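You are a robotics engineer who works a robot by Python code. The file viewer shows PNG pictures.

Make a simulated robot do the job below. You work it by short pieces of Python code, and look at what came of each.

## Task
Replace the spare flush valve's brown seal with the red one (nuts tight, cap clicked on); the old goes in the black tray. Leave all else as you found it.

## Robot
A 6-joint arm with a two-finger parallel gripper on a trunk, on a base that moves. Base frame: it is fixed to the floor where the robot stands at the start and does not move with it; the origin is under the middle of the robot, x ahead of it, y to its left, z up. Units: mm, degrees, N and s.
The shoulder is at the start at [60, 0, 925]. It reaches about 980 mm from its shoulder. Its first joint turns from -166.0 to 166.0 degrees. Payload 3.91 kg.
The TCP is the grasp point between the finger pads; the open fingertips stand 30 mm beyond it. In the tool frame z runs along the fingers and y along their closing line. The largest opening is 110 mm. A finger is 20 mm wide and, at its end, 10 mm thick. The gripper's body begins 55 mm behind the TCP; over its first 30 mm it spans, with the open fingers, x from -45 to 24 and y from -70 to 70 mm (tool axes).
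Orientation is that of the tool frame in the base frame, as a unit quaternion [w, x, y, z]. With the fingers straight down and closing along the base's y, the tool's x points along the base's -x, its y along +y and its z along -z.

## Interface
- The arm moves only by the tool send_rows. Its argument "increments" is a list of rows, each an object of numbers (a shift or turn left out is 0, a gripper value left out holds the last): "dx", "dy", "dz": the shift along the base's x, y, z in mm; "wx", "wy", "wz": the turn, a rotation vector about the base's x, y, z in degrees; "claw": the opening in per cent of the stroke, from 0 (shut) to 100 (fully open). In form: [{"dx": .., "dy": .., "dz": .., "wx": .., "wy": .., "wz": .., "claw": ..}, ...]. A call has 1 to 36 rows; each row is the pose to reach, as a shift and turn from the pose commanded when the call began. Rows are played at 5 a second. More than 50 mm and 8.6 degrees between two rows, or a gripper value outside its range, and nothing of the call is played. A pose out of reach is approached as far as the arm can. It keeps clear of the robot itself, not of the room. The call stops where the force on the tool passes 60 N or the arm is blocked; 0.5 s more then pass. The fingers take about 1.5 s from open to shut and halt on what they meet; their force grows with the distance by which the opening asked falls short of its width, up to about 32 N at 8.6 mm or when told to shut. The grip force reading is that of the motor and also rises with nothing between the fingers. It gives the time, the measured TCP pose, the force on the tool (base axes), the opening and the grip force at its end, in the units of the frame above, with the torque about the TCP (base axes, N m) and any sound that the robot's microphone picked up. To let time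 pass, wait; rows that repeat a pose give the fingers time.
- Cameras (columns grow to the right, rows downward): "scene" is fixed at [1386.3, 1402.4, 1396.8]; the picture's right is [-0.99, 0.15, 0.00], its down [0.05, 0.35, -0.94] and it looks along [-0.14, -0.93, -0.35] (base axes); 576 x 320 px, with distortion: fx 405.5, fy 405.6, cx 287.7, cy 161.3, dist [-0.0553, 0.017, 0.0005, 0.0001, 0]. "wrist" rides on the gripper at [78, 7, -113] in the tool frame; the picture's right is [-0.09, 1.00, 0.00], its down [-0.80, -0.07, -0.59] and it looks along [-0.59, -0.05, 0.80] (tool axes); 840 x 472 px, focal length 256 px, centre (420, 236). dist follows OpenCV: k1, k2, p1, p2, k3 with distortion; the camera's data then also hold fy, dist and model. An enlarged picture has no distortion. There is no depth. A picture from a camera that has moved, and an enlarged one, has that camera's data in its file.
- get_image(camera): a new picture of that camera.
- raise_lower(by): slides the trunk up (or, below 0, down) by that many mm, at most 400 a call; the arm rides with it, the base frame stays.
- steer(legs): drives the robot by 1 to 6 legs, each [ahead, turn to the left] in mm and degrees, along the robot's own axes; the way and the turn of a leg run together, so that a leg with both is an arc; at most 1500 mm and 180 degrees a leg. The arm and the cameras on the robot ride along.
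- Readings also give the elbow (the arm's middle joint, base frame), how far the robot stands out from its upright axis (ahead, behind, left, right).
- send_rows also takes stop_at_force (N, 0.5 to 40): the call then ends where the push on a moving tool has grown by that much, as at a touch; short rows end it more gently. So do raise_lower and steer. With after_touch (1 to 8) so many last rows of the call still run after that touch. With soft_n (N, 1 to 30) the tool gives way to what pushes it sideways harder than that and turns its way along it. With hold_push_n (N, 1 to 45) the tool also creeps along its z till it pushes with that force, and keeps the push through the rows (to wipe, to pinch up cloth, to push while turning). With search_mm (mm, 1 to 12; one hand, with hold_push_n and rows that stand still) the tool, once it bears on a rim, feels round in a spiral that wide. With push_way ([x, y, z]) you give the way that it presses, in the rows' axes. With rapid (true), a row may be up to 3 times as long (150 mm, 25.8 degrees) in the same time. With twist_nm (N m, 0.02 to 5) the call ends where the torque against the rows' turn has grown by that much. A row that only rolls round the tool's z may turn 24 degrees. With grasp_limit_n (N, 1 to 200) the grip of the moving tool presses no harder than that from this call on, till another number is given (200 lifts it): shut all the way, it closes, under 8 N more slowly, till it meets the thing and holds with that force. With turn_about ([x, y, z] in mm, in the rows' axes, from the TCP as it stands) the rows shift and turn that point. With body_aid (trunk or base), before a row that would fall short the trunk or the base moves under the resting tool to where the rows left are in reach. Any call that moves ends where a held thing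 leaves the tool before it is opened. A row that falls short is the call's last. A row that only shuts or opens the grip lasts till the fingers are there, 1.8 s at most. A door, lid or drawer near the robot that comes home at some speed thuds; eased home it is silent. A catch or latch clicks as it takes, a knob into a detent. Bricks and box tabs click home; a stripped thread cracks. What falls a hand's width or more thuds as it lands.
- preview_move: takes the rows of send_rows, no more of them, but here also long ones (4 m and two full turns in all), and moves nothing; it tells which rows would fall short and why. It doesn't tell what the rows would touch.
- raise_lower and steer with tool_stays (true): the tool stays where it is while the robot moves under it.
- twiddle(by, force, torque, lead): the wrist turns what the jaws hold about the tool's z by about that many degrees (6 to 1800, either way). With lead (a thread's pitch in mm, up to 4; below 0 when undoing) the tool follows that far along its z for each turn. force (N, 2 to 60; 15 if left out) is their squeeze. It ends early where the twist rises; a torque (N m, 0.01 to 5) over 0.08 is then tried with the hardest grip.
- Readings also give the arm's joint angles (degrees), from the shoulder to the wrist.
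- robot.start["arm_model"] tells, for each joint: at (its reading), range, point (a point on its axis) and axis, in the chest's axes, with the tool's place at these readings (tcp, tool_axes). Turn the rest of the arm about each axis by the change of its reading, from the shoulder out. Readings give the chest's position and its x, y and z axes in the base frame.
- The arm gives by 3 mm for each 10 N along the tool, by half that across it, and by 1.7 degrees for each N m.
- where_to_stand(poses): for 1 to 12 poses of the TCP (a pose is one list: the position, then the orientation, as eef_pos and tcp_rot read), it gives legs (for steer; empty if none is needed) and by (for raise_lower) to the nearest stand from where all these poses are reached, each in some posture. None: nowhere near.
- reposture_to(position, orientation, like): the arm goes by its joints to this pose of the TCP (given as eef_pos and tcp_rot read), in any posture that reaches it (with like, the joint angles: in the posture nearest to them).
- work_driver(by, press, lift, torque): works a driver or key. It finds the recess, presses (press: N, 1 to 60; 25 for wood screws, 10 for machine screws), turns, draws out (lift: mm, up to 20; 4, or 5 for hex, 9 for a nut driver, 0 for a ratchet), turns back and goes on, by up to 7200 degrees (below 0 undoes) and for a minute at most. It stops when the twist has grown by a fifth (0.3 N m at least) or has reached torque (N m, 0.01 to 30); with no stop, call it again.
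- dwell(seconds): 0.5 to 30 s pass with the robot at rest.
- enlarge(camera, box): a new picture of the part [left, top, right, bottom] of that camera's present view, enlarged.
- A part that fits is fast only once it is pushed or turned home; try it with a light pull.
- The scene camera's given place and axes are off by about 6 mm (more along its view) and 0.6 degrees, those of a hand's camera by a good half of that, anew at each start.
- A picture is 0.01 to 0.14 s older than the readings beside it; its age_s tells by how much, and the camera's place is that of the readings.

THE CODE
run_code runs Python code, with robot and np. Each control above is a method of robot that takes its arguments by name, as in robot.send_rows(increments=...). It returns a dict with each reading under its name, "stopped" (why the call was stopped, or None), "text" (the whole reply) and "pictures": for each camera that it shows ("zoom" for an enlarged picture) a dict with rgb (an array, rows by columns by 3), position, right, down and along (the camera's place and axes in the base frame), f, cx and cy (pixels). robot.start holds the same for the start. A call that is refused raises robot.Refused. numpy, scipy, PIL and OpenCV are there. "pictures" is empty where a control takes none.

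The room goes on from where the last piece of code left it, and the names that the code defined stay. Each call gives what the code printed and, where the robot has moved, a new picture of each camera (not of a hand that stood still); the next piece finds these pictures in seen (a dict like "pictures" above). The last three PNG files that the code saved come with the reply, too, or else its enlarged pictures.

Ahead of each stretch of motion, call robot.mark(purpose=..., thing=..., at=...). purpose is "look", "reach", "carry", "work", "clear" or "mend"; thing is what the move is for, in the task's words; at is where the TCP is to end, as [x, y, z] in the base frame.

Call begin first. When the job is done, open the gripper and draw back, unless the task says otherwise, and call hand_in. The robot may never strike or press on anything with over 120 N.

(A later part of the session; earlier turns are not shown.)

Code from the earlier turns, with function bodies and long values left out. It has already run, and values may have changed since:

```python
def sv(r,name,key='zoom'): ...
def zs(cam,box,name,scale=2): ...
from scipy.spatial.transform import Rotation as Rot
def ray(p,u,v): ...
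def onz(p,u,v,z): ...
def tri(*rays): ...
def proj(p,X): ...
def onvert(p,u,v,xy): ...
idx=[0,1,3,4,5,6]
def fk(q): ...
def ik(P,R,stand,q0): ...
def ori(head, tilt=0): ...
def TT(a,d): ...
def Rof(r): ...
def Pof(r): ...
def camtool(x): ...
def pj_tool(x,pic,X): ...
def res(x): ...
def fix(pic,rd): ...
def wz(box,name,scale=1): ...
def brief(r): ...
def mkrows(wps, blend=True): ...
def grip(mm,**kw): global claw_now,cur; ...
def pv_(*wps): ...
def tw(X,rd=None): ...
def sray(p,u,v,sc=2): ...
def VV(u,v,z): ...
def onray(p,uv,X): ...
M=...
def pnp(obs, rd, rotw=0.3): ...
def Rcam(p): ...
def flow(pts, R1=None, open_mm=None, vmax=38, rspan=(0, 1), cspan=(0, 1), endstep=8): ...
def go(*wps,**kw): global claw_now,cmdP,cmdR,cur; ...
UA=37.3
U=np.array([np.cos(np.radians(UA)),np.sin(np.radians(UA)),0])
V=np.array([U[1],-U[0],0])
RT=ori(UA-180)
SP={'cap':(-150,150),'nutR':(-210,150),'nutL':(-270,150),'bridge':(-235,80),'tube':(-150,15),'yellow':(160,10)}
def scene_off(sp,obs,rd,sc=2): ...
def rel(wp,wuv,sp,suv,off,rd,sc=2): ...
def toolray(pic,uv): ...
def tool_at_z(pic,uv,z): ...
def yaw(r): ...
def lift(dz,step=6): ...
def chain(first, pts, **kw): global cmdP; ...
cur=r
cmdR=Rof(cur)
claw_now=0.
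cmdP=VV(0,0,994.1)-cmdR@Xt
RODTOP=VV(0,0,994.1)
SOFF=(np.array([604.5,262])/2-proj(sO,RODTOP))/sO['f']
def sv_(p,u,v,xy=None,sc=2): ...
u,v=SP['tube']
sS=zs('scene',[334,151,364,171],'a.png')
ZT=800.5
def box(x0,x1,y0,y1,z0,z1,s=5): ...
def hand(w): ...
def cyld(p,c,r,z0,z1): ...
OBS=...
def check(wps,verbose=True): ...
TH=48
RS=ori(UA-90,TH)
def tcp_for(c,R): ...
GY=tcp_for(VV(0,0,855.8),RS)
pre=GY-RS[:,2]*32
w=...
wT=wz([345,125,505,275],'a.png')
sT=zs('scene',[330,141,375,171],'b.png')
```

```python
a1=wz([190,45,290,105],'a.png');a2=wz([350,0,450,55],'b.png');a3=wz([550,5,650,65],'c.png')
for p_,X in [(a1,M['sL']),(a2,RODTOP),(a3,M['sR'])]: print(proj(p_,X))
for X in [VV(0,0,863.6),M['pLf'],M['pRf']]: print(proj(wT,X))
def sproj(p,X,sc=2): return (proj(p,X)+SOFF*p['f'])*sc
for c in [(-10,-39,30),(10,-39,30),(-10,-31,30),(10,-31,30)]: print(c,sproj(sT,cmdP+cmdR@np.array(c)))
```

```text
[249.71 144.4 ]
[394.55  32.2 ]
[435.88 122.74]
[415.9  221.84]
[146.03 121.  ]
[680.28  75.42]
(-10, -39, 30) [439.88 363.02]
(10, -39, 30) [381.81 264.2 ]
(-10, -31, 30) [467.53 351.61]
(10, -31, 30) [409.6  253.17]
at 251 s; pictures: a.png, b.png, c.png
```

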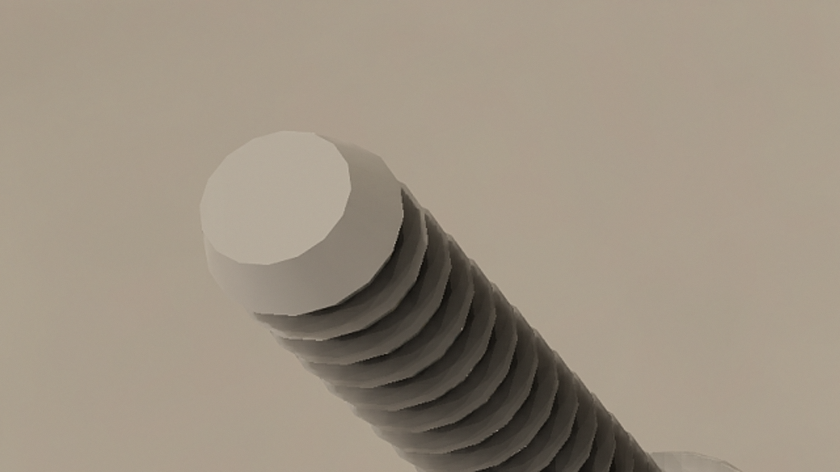

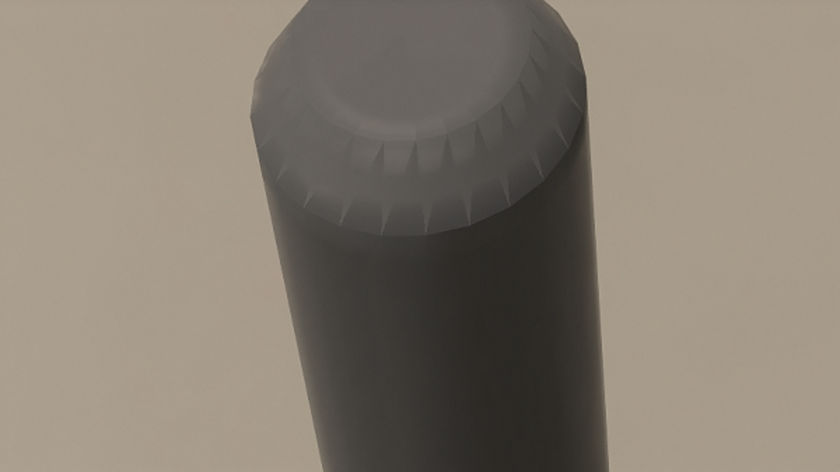

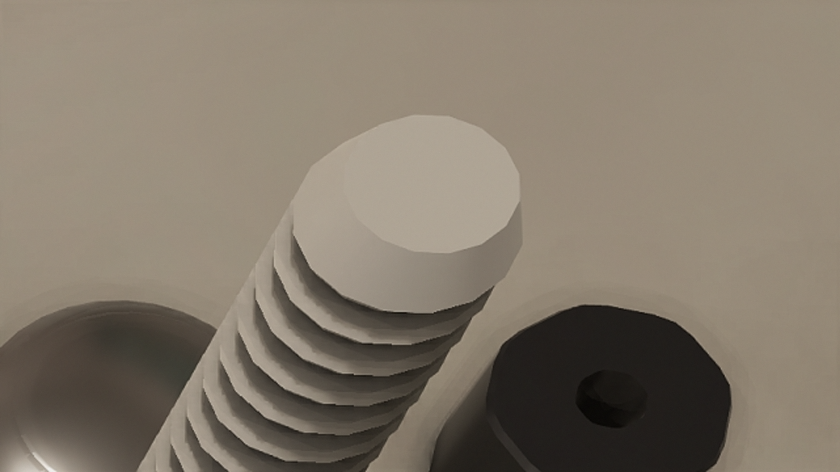

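```python
def uvz(X): X=np.array(X)-VV(0,0,0);return np.array([X@U,X@V,X[2]])
PT,RTt=pnp([(a1,M['sL'],(276,197)),(a3,M['sR'],(432,184)),(a2,RODTOP,(412,42)),(wT,VV(0,0,863.6),(416.5,218)),(wT,M['pLf'],(148,124)),(wT,M['pRf'],(684,75))],cur)
print('true',uvz(PT),'cmd',uvz(cmdP),'eef',uvz(Pof(cur)))
print('corner',uvz(PT+RTt@[-10,0,30]))
# direct: where the rod at the washer's top lies from the camera, for given heights
t,d=toolray(wT,(416.5,218));Rr=Rof(cur)
for dz in (40,41,42,43):
    k=(-dz-(Rr@t)[2])/(Rr@d)[2];X=Rr@(t+k*d);print(dz,X@U,X@V)
```

```text
pnp corr [ 0.43 -0.04  0.97  0.21  0.15  0.04] res [ -0.8 -10.7   1.8 -11.3  -0.4  17.4   1.3   6.7  -0.2  -3.5  -3.6   1.3]
true [  1.8  -37.86 904.67] cmd [ -0.   -39.38 904.72] eef [  1.49 -38.15 903.7 ]
corner [  1.81 -22.46 877.05]
40 -1.6900338188579387 39.053722169813184
41 -1.664480990592173 39.43847761989509
42 -1.6389281623263992 39.823233069976986
43 -1.6133753340606314 40.207988520058905
at 251 s; pictures: none, as the robot has not moved
```

```python
M['sL'][2]=M['sR'][2]=982.7
cmdP=cmdP+U*1.4+V*0.6
go((GY,RS,None,9),stop_at_force=6)
wU=wz([345,145,505,275],'a.png');sU=zs('scene',[330,141,375,171],'b.png');curU=cur
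for c in [(-10,-39,30),(10,-39,30),(-10,-29.5,30),(10,-29.5,30)]: print(c,sproj(sU,cmdP+cmdR@np.array(c)))
```

```text
stop: None | P [942.9, 12.9, 880.9] F [0.2, 0.4, -0.2] M [-0.02, -0.03, -0.01] w 56.8 gf 0.0 q [-8.5, 1.8, 0.0, 125.6, -68.8, 24.6, -90.6]
    joints allow a turn about the tool's z of: [260.0, -80.0]
    rows 4 err P [ 2.02  0.14 -2.41] R [ 0.15  0.12 -0.04]
(-10, -39, 30) [324.37 444.42]
(10, -39, 30) [267.45 346.91]
(-10, -29.5, 30) [357.17 430.74]
(10, -29.5, 30) [300.41 333.67]
at 253 s; pictures: scene, wrist, a.png, b.png
```

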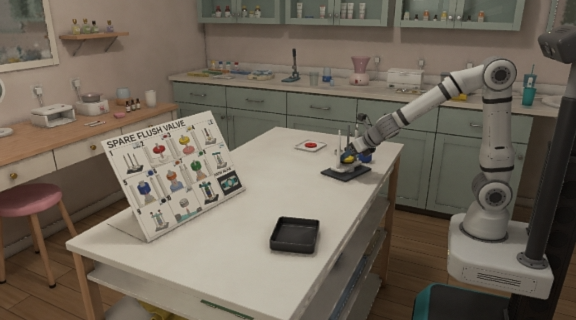

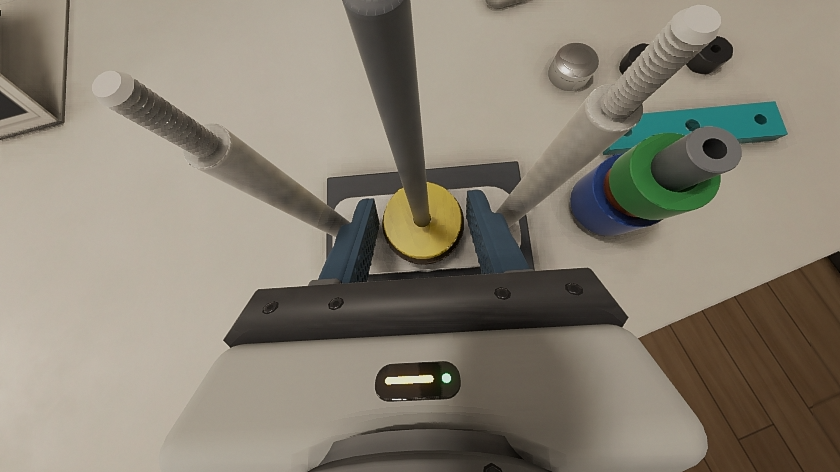

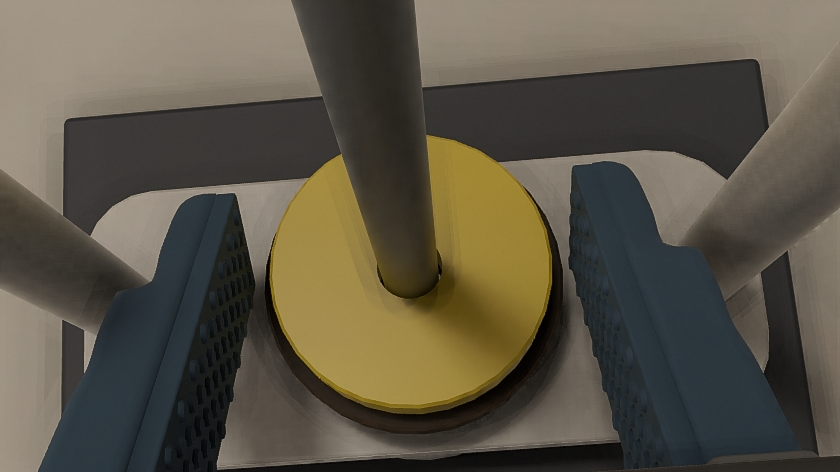

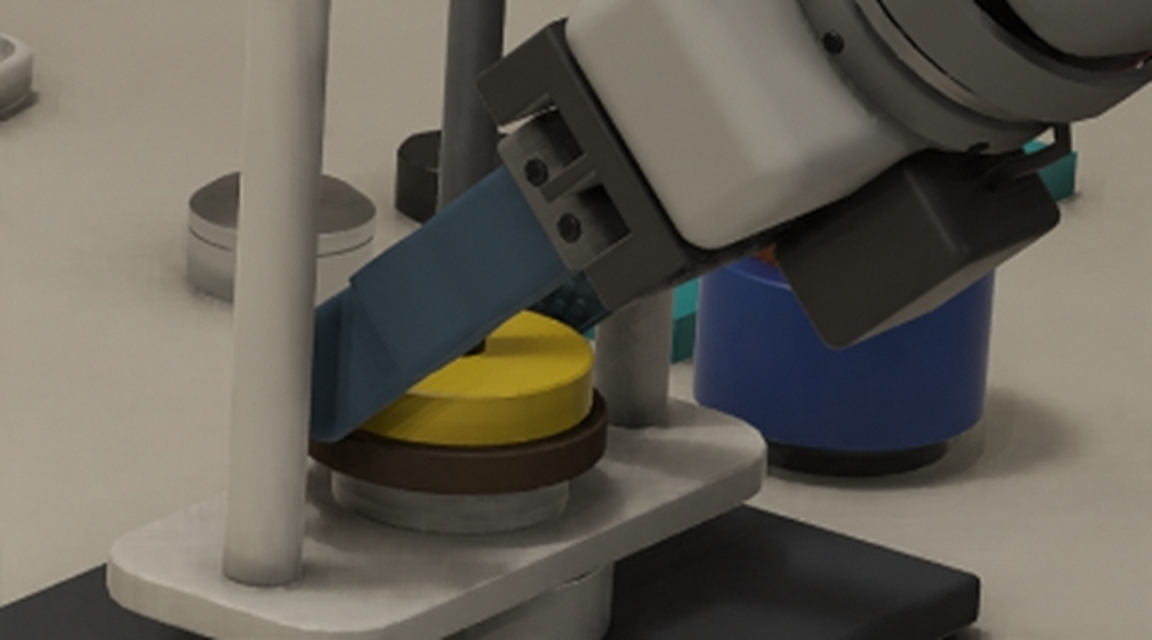

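```python
sU2=zs('scene',[335,152,355,166],'a.png')
for c in [(-10,-39,30),(-10,-37,30),(-10,-29.5,30),(-10,-39,0)]: print(c,sproj(sU2,cmdP+cmdR@np.array(c)))
t,d=toolray(wU,(408.5,269));Rr=Rof(cur)
for dz in (18,19,20,21):
    k=(-dz-(Rr@t)[2])/(Rr@d)[2];X=Rr@(t+k*d);print(dz,X@U,X@V,k)
# size of the washer in both wrist views gives the distance
print((523-314)/wT['f'],(552-272)/wU['f'])
```

```text
(-10, -39, 30) [446.94 406.98]
(-10, -37, 30) [456.92 402.82]
(-10, -29.5, 30) [494.17 387.28]
(-10, -39, 0) [602.72 297.19]
18 0.04853062902997935 14.024340356554642 163.63242322728976
19 0.08902367158533164 14.30364196404975 164.6714848589771
20 0.129516714140684 14.582943571544876 165.71054649066443
21 0.17000975669603616 14.862245179039974 166.74960812235176
0.2590159871111662 0.3007518796992481
at 253 s; pictures: a.png
```

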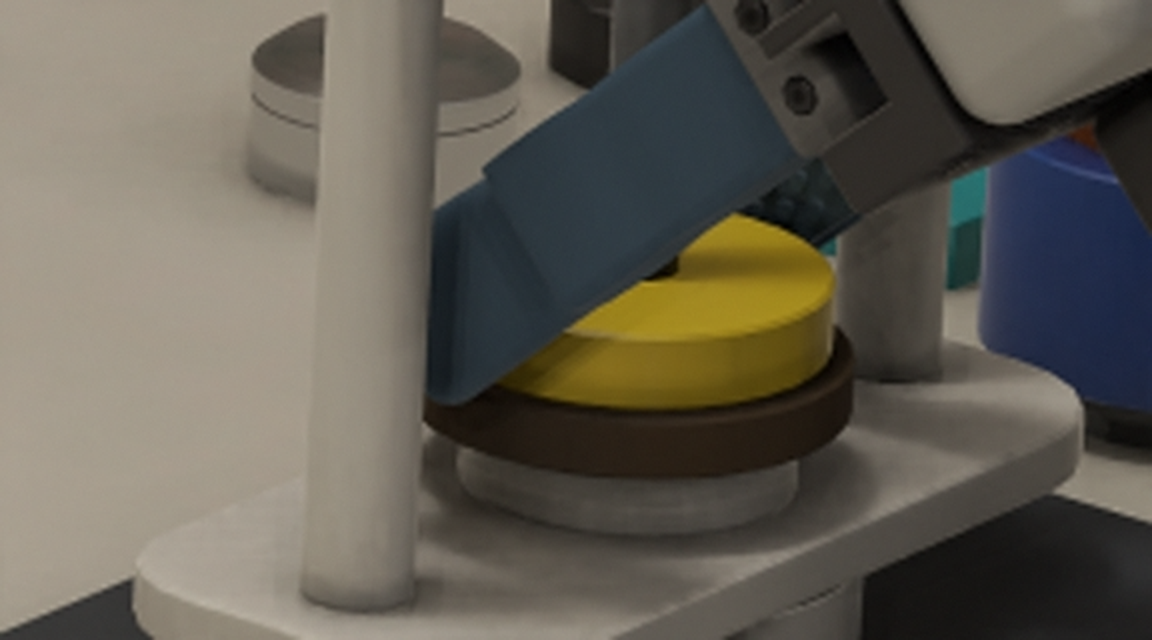

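```python
go((cmdP+[0,0,1.2],None,None,9))
grip(0)
wV=wz([345,145,505,275],'a.png');curV=cur;GYc=cmdP.copy()
robot.mark(purpose='carry',thing='yellow washer',at=VV(160,-6,830).round().tolist())
go(lift(30,8),stop_at_force=8)
wV2=wz([345,145,505,275],'b.png');sV=zs('scene',[330,135,384,171],'c.png')
```

```text
stop: None | P [940.7, 10.5, 881.6] F [0.1, 0.1, -0.7] M [0.0, -0.01, 0.03] w 56.8 gf 0.0 q [-8.4, 1.6, 0.0, 125.7, -68.7, 24.5, -90.9]
    joints allow a turn about the tool's z of: [260.0, -80.0]
    rows 1 err P [-0.18 -2.26 -2.91] R [ 0.2  -0.02  0.02]
stop: None | P [940.8, 10.8, 881.5] F [0.2, 0.2, 0.2] M [-0.03, -0.01, -0.01] w 48.7 gf 31.9 q [-8.5, 1.7, 0.0, 125.7, -69.1, 24.6, -90.5]
    mean force: [0.57, 0.61, 0.12]
    joints allow a turn about the tool's z of: [260.0, -80.0]
stop: None | P [942.0, 10.1, 912.0] F [1.7, 1.5, -0.4] M [0.03, -0.03, 0.06] w 48.7 gf 32.0 q [-8.4, -0.7, 0.0, 123.1, -60.0, 26.5, -100.7]
    joints allow a turn about the tool's z of: [270.0, -70.0]
    rows 4 err P [ 1.12 -2.66 -2.51] R [ 0.04 -0.01  0.37]
at 256 s; pictures: scene, wrist, a.png, b.png, c.png
```

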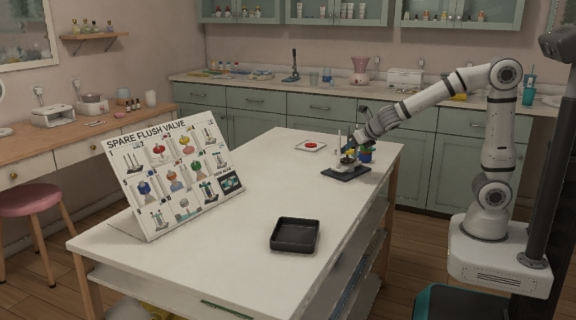

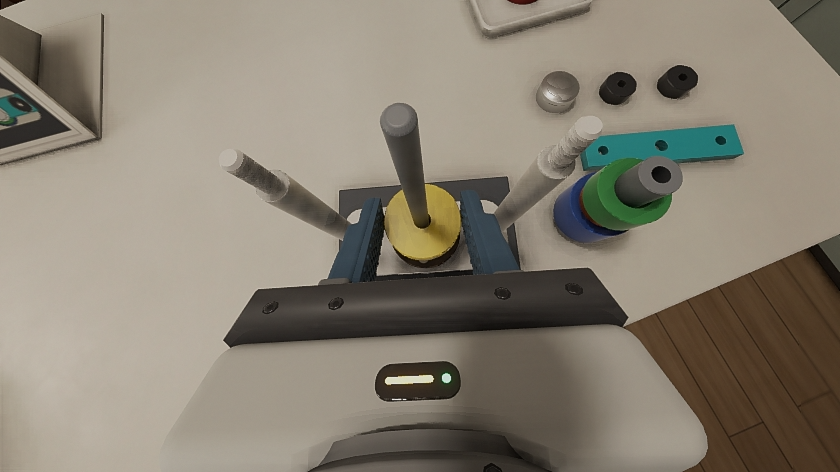

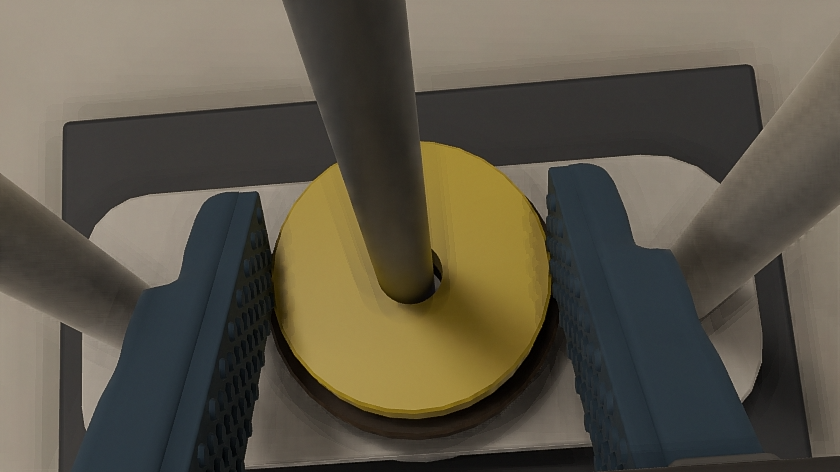

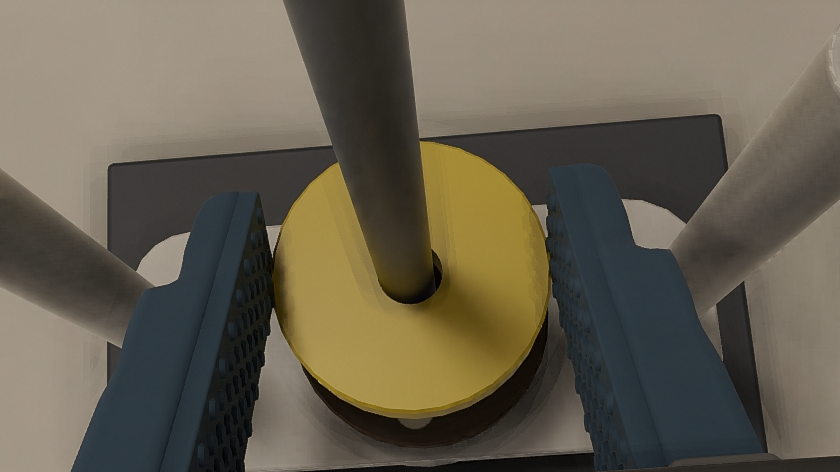

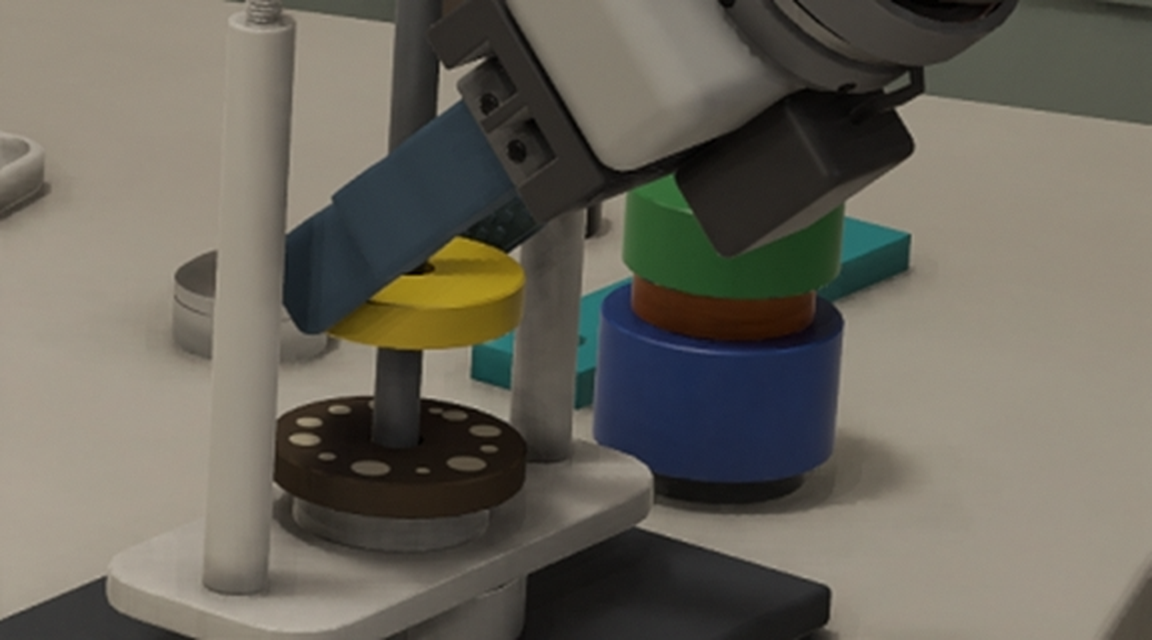

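```python
go((cmdP+U*0.9+[0,0,10],None,None,11),(cmdP+U*0.9+[0,0,118],None,None,13))
wW=wz([365,165,485,275],'a.png');sW=zs('scene',[325,108,385,148],'b.png');curW=cur;cmdW=cmdP.copy()
PY=tcp_for(VV(160,10,ZT+2.2),RS);print(uvz(PY))
w=flow([np.r_[(PY-U*60)[:2],cmdP[2]+6],np.r_[PY[:2],1000],PY+[0,0,9]],RS,vmax=32);check(w)
```

```text
stop: None | P [941.4, 11.3, 1033.1] F [-0.2, -0.2, -0.6] M [0.02, 0.01, 0.01] w 48.7 gf 31.7 q [-8.6, -5.8, 0.0, 108.8, -37.5, 39.9, -127.2]
    joints allow a turn about the tool's z of: [300.0, -40.0]
    rows 10 err P [-0.2  -2.01  0.59] R [-0.03  0.09  0.03]
[160.    -5.6  830.21]
0 [  17.  -14. 1033.] [ -11.   -4.  107.  -39.   41. -124.] 0.0 rod 11.3
1 [  45.  -11. 1034.] [ -14.   -2.  105.  -41.   44. -121.] 0.0 rod 12.7
2 [  75.   -9. 1033.] [ -17.    1.  101.  -42.   46. -118.] 0.0 postL 20.4
3 [ 105.   -7. 1029.] [ -20.    4.   98.  -44.   47. -115.] 0.0 postL 19.8
4 [ 133.   -6. 1017.] [ -22.    7.   97.  -45.   48. -112.] 0.0 postL 38.2
5 [147.  -6. 990.] [ -24.    9.   98.  -48.   47. -107.] 0.0 postL 44.1
6 [153.  -6. 960.] [ -24.   11.  101.  -52.   44. -102.] 0.0 postL 45.5
7 [157.  -6. 930.] [-24.  13. 103. -55.  42. -97.] 0.0 postL 37.5
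8 [159.  -6. 899.] [-25.  15. 106. -60.  40. -91.] 0.0 postL 39.0
9 [160.  -6. 871.] [-25.  17. 108. -64.  38. -85.] 0.0 postL 39.7
10 [160.  -6. 851.] [-25.  18. 109. -68.  37. -81.] 0.0 table 23.0
11 [160.  -6. 839.] [-25.  19. 110. -70.  36. -78.] 0.0 table 11.2
at 259 s; pictures: scene, wrist, a.png, b.png
```

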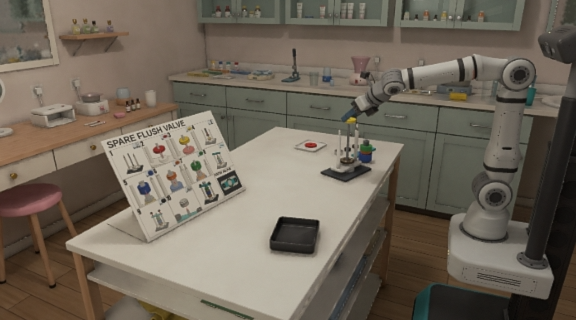

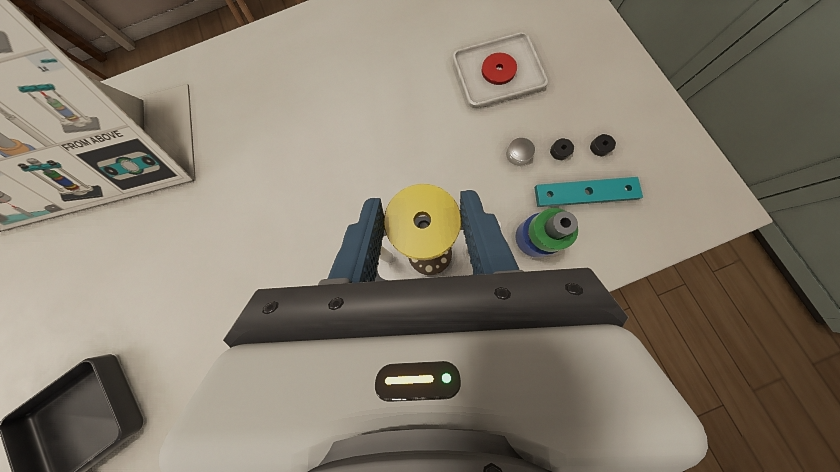

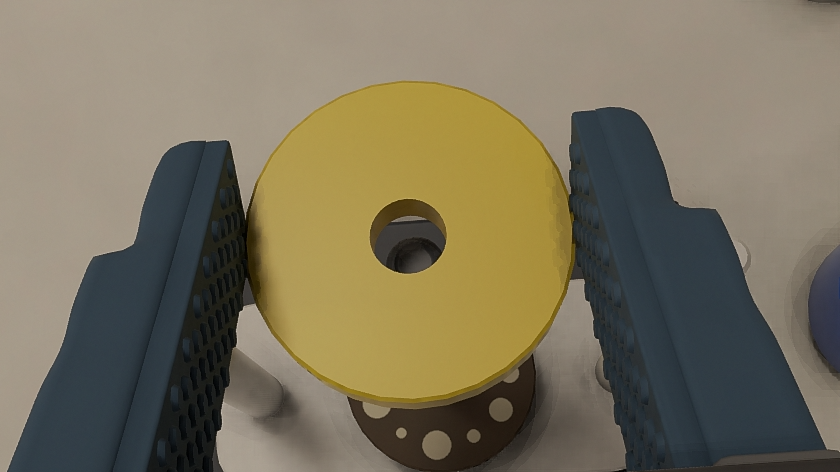

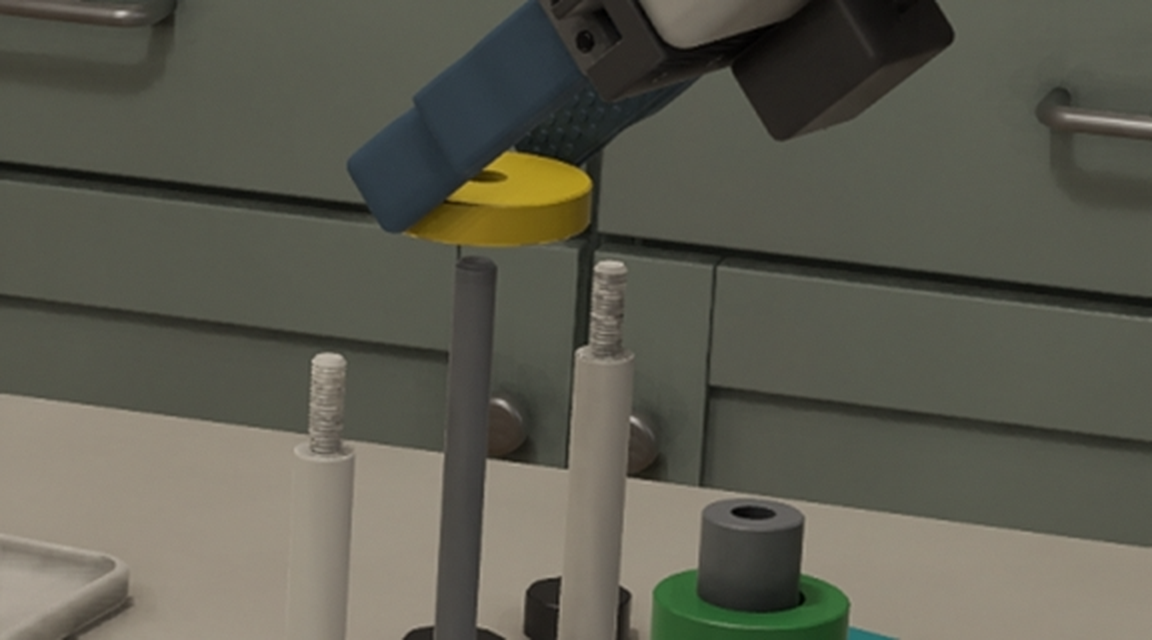

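```python
wX=wz([440,25,570,115],'a.png');WW=fix(seen['wrist'],cur)
go(*w)
go((PY+[0,0,-6],None,None,2),stop_at_force=3)
wY=wz([365,165,485,275],'b.png');sY=zs('scene',[295,160,355,200],'c.png')
```

```text
stop: None | P [1075.5, 102.8, 837.4] F [0.3, -0.3, -1.0] M [0.0, 0.0, 0.03] w 48.7 gf 32.0 q [-24.7, 19.1, 0.0, 110.2, -69.9, 35.9, -78.0]
    joints allow a turn about the tool's z of: [250.0, -90.0]
    rows 12 err P [ 1.28  1.04 -1.81] R [-0.03  0.09  0.03]
stop: stopped in row 7: the force on the tool changed by as much as was asked; the commanded pose now lies on the row's line, as far along as the tool got | P [1073.0, 99.5, 829.6] F [0.3, 0.3, 0.9] M [-0.01, 0.03, 0.03] w 48.7 gf 31.8 q [-24.5, 19.8, 0.0, 110.8, -71.8, 35.3, -75.9]
    joints allow a turn about the tool's z of: [240.0, -90.0]
    stopped in row 7: the force on the tool changed by as much as was asked; the commanded pose now lies on the row's line, as far along as the tool got
    rows 8 err P [-1.22 -2.26  5.39] R [-0.03  0.09  0.03]
at 264 s; pictures: scene, wrist, a.png, b.png, c.png
```

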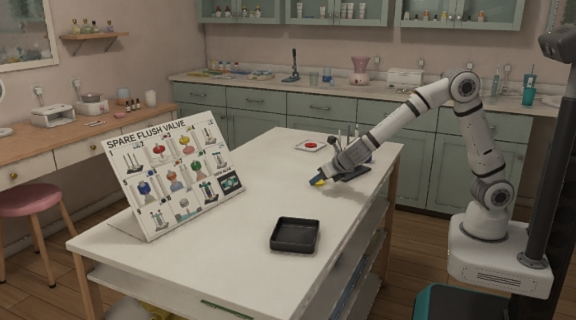

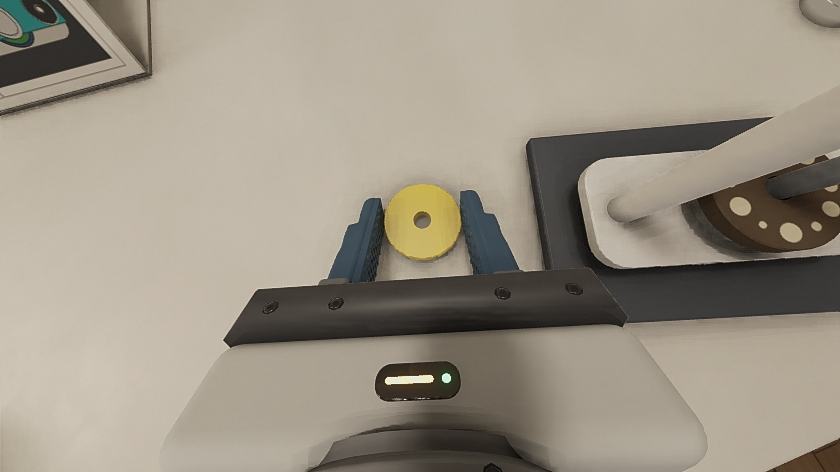

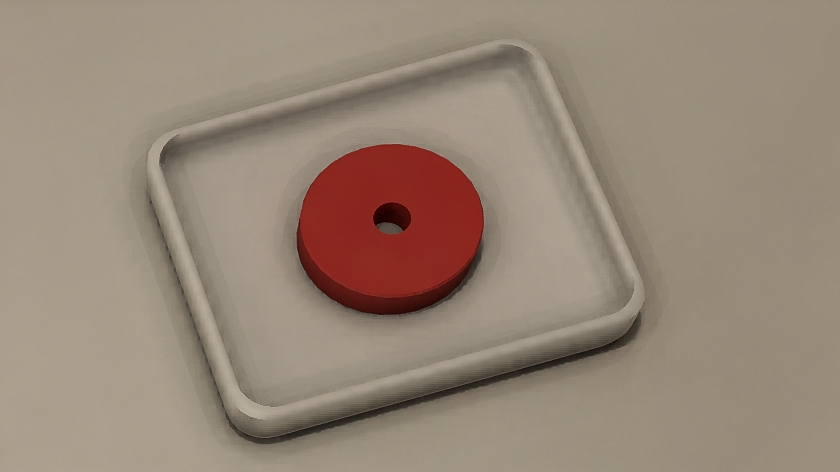

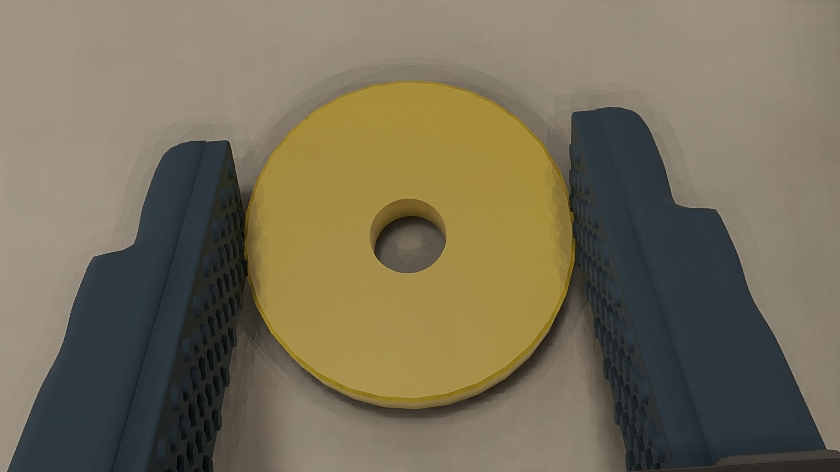

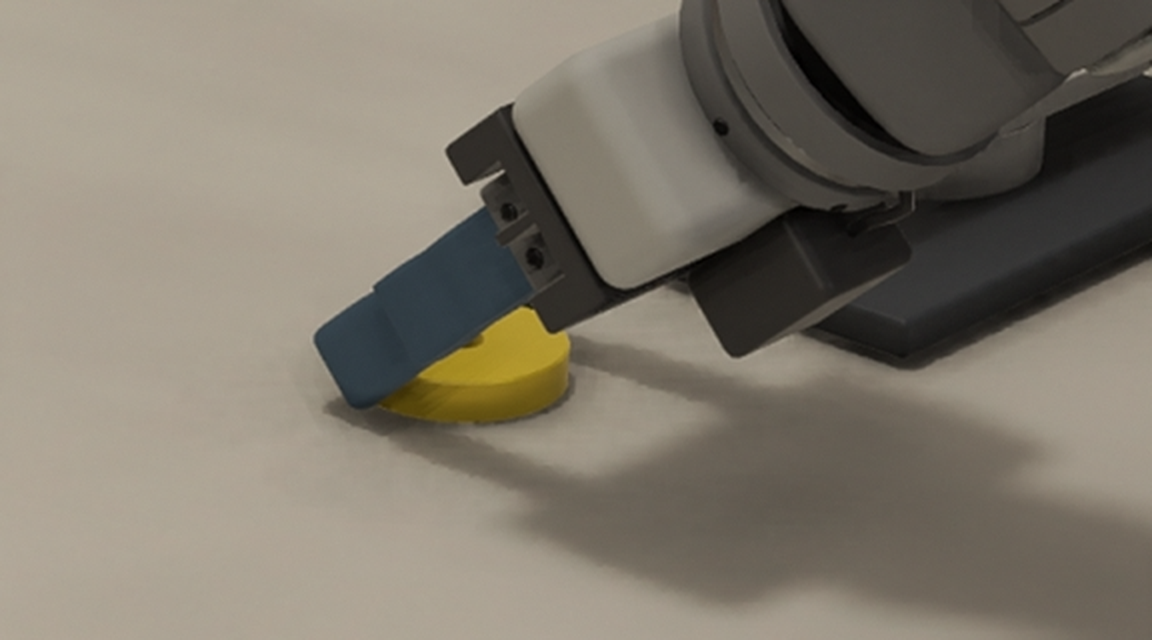

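```python
cmdP[2]=830.0;yellowP=cmdP.copy()
robot.mark(purpose='clear',thing='yellow washer',at=(cmdP-RS[:,2]*40).round().tolist())
grip(60)
GB=tcp_for(VV(0,0,846.5),RS);pre=GB-RS[:,2]*30
w=flow([cmdP-RS[:,2]*60+[0,0,25],GB-RS[:,2]*85+U*10,pre],RS,vmax=30);check(w+[(GB,RS,60)])
robot.mark(purpose='reach',thing='brown seal',at=GB.round().tolist())
go(*w)
wZ=wz([345,125,505,275],'a.png');sZ=zs('scene',[330,141,375,171],'b.png');curZ=cur
for c in [(-10,-40.5,30),(10,-40.5,30)]: print(c,sproj(sZ,cmdP+cmdR@np.array(c)))
```

```text
stop: None | P [1073.1, 99.5, 829.2] F [-0.6, 0.4, -0.2] M [-0.01, -0.02, 0.0] w 60.0 gf 0.0 q [-24.5, 19.8, 0.0, 110.8, -71.8, 35.3, -75.9]
    mean force: [0.12, 0.09, 0.12]
    joints allow a turn about the tool's z of: [240.0, -90.0]
0 [159. -15. 843.] [-25.  18. 111. -69.  37. -78.] 0.0 table 15.0
1 [153. -29. 865.] [-26.  15. 112. -66.  38. -81.] 0.0 table 36.5
2 [140. -44. 885.] [-27.  11. 114. -64.  39. -84.] 0.0 postL 40.4
3 [119. -55. 900.] [-26.   7. 117. -62.  39. -86.] 0.0 postL 28.5
4 [ 94. -63. 911.] [-24.   3. 120. -61.  39. -89.] 0.0 postL 26.7
5 [ 66. -67. 917.] [-22.  -1. 123. -61.  37. -91.] 0.0 postL 35.6
6 [ 38. -67. 919.] [-19.  -4. 125. -60.  35. -94.] 0.0 rod 33.5
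7 [ 14. -59. 912.] [-15.  -5. 127. -61.  31. -95.] 0.0 postL 22.8
8 [  3. -46. 902.] [-12.  -3. 128. -64.  28. -94.] 0.0 postL 13.4
9 [  0. -38. 894.] [-11.  -2. 128. -66.  27. -92.] 0.0 postL 9.4
10 [ -0. -16. 874.] [ -9.   2. 127. -72.  24. -87.] 0.0 postR 3.0
stop: None | P [927.0, 28.3, 893.2] F [0.6, -0.2, 0.0] M [0.0, 0.02, -0.01] w 60.0 gf 0.0 q [-10.4, -1.9, 0.0, 127.6, -66.3, 26.6, -92.5]
    joints allow a turn about the tool's z of: [260.0, -80.0]
    rows 10 err P [-0.37 -2.19 -0.88] R [-0.08  0.11  0.13]
(-10, -40.5, 30) [424.68 420.49]
(10, -40.5, 30) [366.8  321.78]
at 267 s; pictures: scene, wrist, a.png, b.png
```

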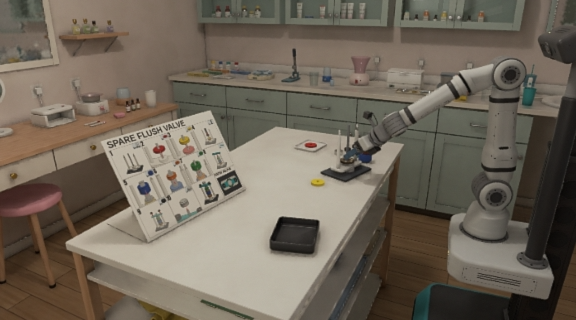

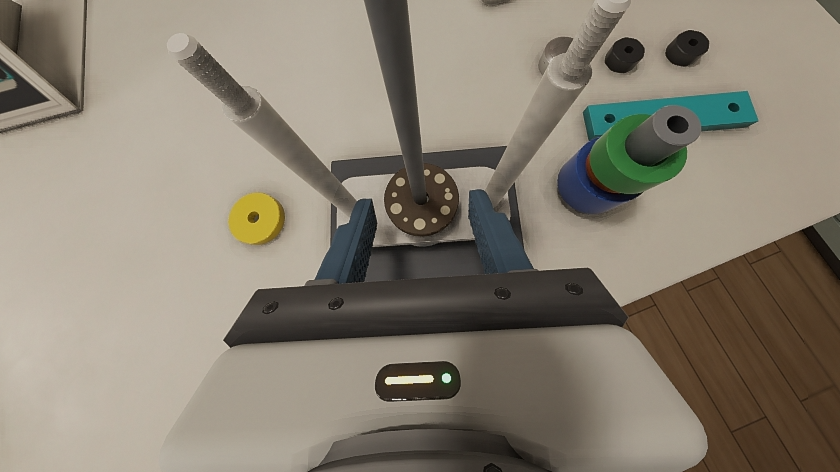

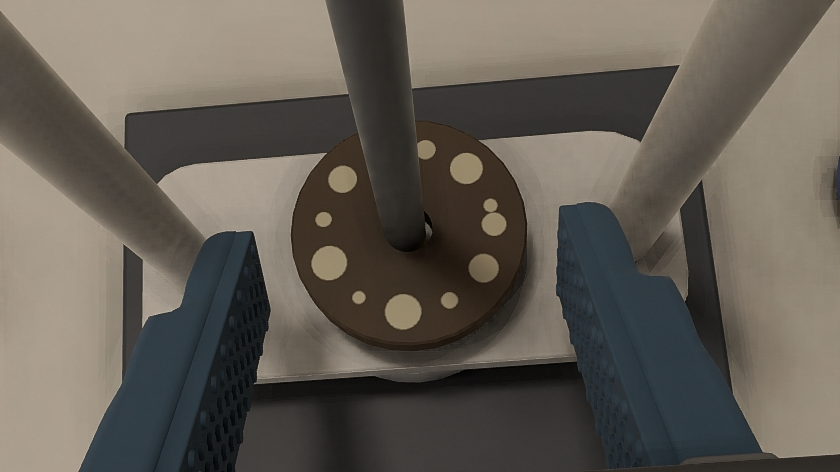

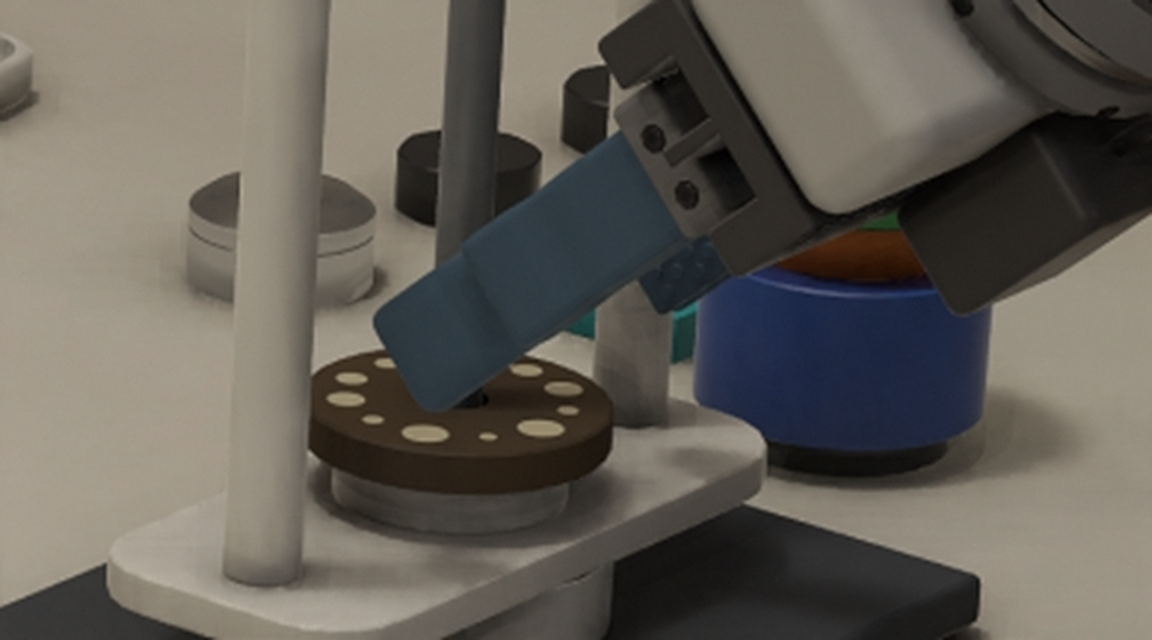

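```python
def rodoff(pic,uv,dz):
    t,d=toolray(pic,uv);Rr=Rof(cur);k=(-dz-(Rr@t)[2])/(Rr@d)[2];X=Rr@(t+k*d);return np.array([X@U,X@V,-dz])
o=rodoff(wZ,(405,229),39.7);print(o,uvz(cmdP))
du=-o[0]-uvz(cmdP)[0];dv=-o[1]-uvz(cmdP)[1];print(du,dv)
cmdP=cmdP+0.8*(U*du+V*dv)
go((GB,RS,None,8),stop_at_force=6)
grip(0)
wa=wz([365,165,485,275],'a.png');cura=cur;GBc=cmdP.copy()
robot.mark(purpose='carry',thing='brown seal',at=[1215,465,835])
go(lift(30,8),stop_at_force=8)
wa2=wz([365,165,485,275],'b.png');sa=zs('scene',[330,135,384,171],'c.png')
```

```text
[  1.15  36.59 -39.7 ] [  0.   -37.9  894.08]
-1.1478926976383999 1.3085955586723514
stop: None | P [940.8, 13.2, 874.2] F [0.5, -0.1, -0.3] M [0.0, 0.01, -0.01] w 60.0 gf 0.0 q [-8.9, 2.2, 0.0, 126.7, -72.5, 24.4, -86.5]
    joints allow a turn about the tool's z of: [260.0, -80.0]
    rows 4 err P [-0.08  0.44  0.19] R [-0.03  0.09  0.03]
stop: None | P [940.8, 13.2, 874.1] F [-0.3, -0.2, 1.3] M [0.0, 0.03, 0.01] w 54.9 gf 31.3 q [-8.9, 2.3, 0.0, 126.7, -72.7, 24.4, -86.4]
    mean force: [-0.14, -0.18, 0.49]
    joints allow a turn about the tool's z of: [260.0, -80.0]
stop: None | P [941.1, 13.4, 902.9] F [-0.4, -0.5, -0.3] M [0.0, 0.0, -0.02] w 54.9 gf 31.7 q [-9.0, 0.0, 0.0, 124.2, -63.1, 26.3, -96.9]
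    joints allow a turn about the tool's z of: [270.0, -70.0]
    rows 4 err P [ 0.22  0.64 -1.11] R [-0.13  0.14 -0.01]
at 271 s; pictures: scene, wrist, a.png, b.png, c.png
```

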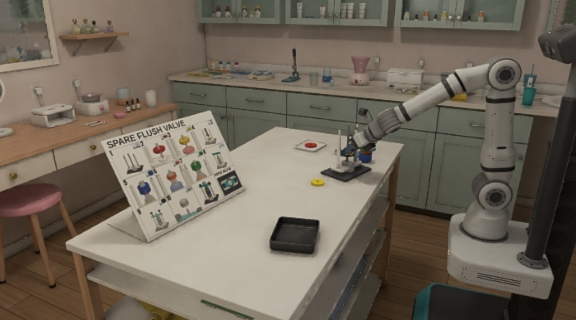

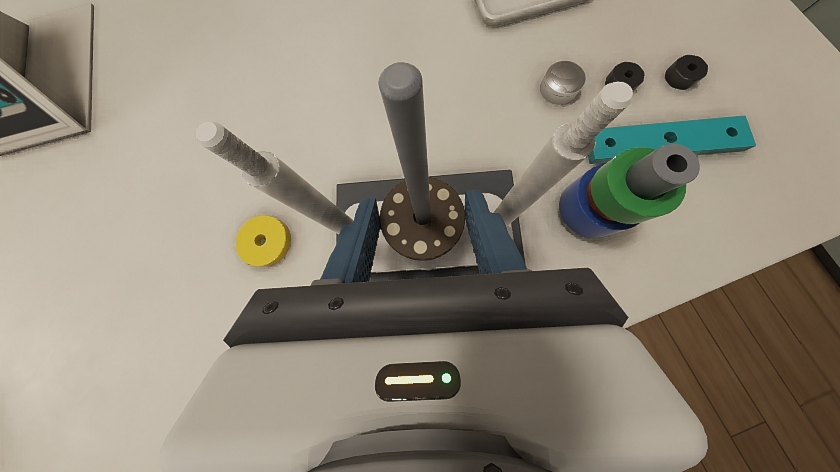

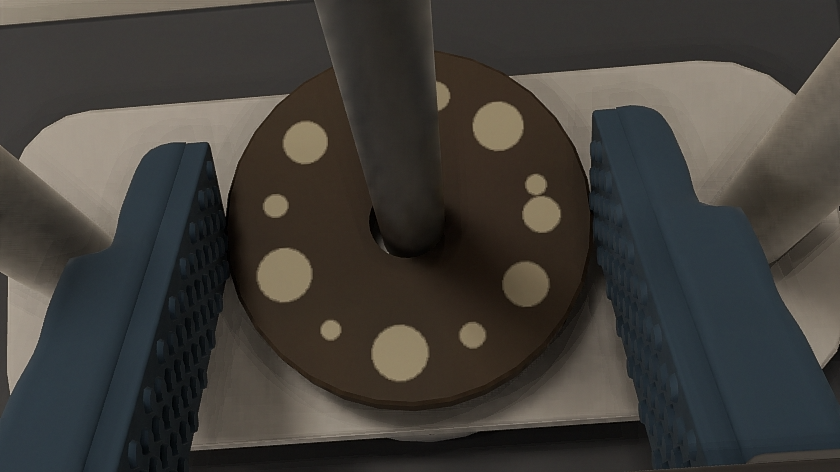

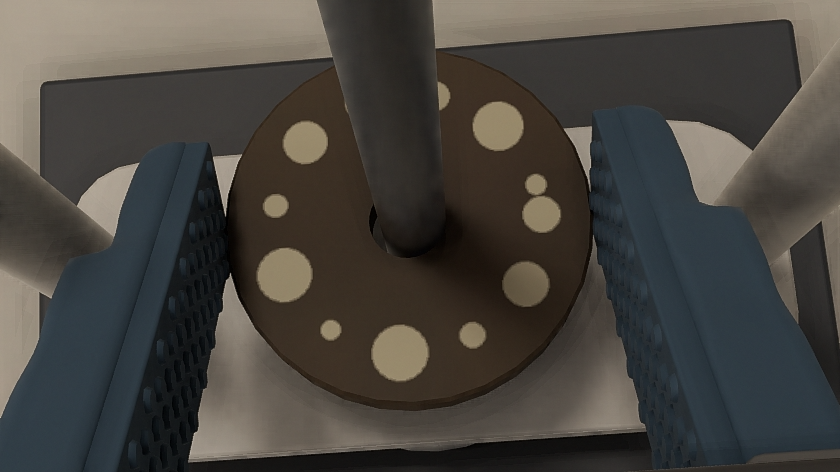

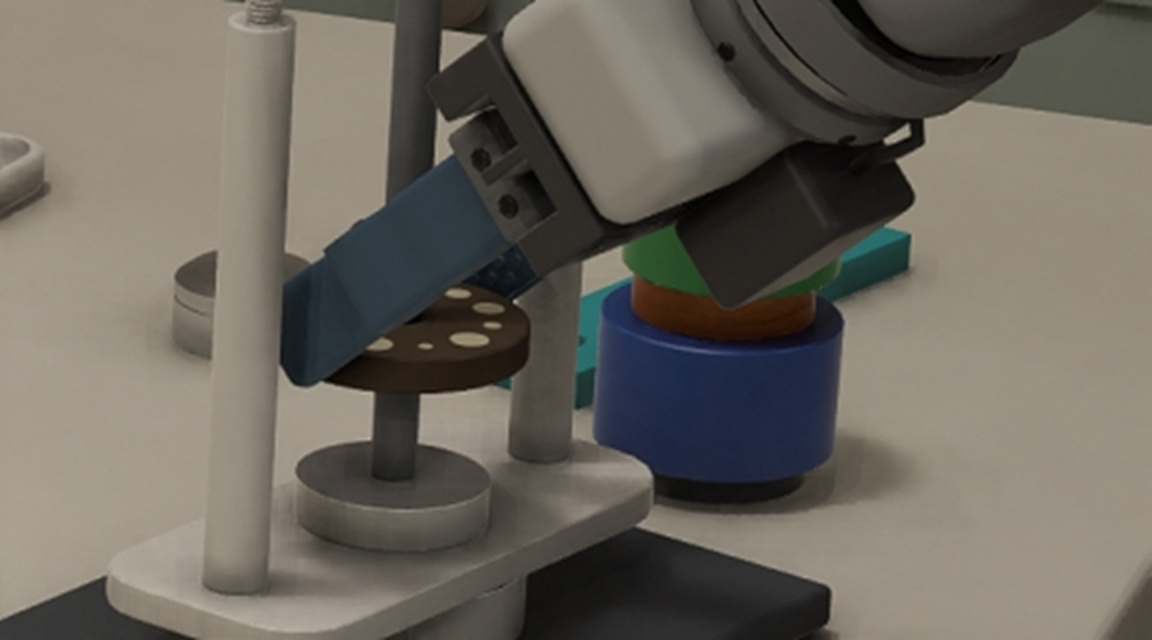

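```python
go((cmdP-U*0.4+[0,0,10],None,None,11),(cmdP-U*0.4+[0,0,127],None,None,13))
wb=wz([365,165,485,275],'a.png');sb=zs('scene',[325,108,385,148],'b.png');curb=cur;cmdb=cmdP.copy()
st=zs('scene',[255,208,335,260],'c.png')
```

```text
stop: None | P [940.9, 12.2, 1029.4] F [0.7, 0.4, -0.8] M [-0.01, 0.03, -0.04] w 54.9 gf 32.1 q [-8.7, -5.9, 0.0, 109.5, -38.0, 39.5, -126.5]
    joints allow a turn about the tool's z of: [300.0, -40.0]
    rows 10 err P [ 0.34 -0.32 -1.61] R [-0.08  0.11  0.13]
at 274 s; pictures: scene, wrist, a.png, b.png, c.png
```

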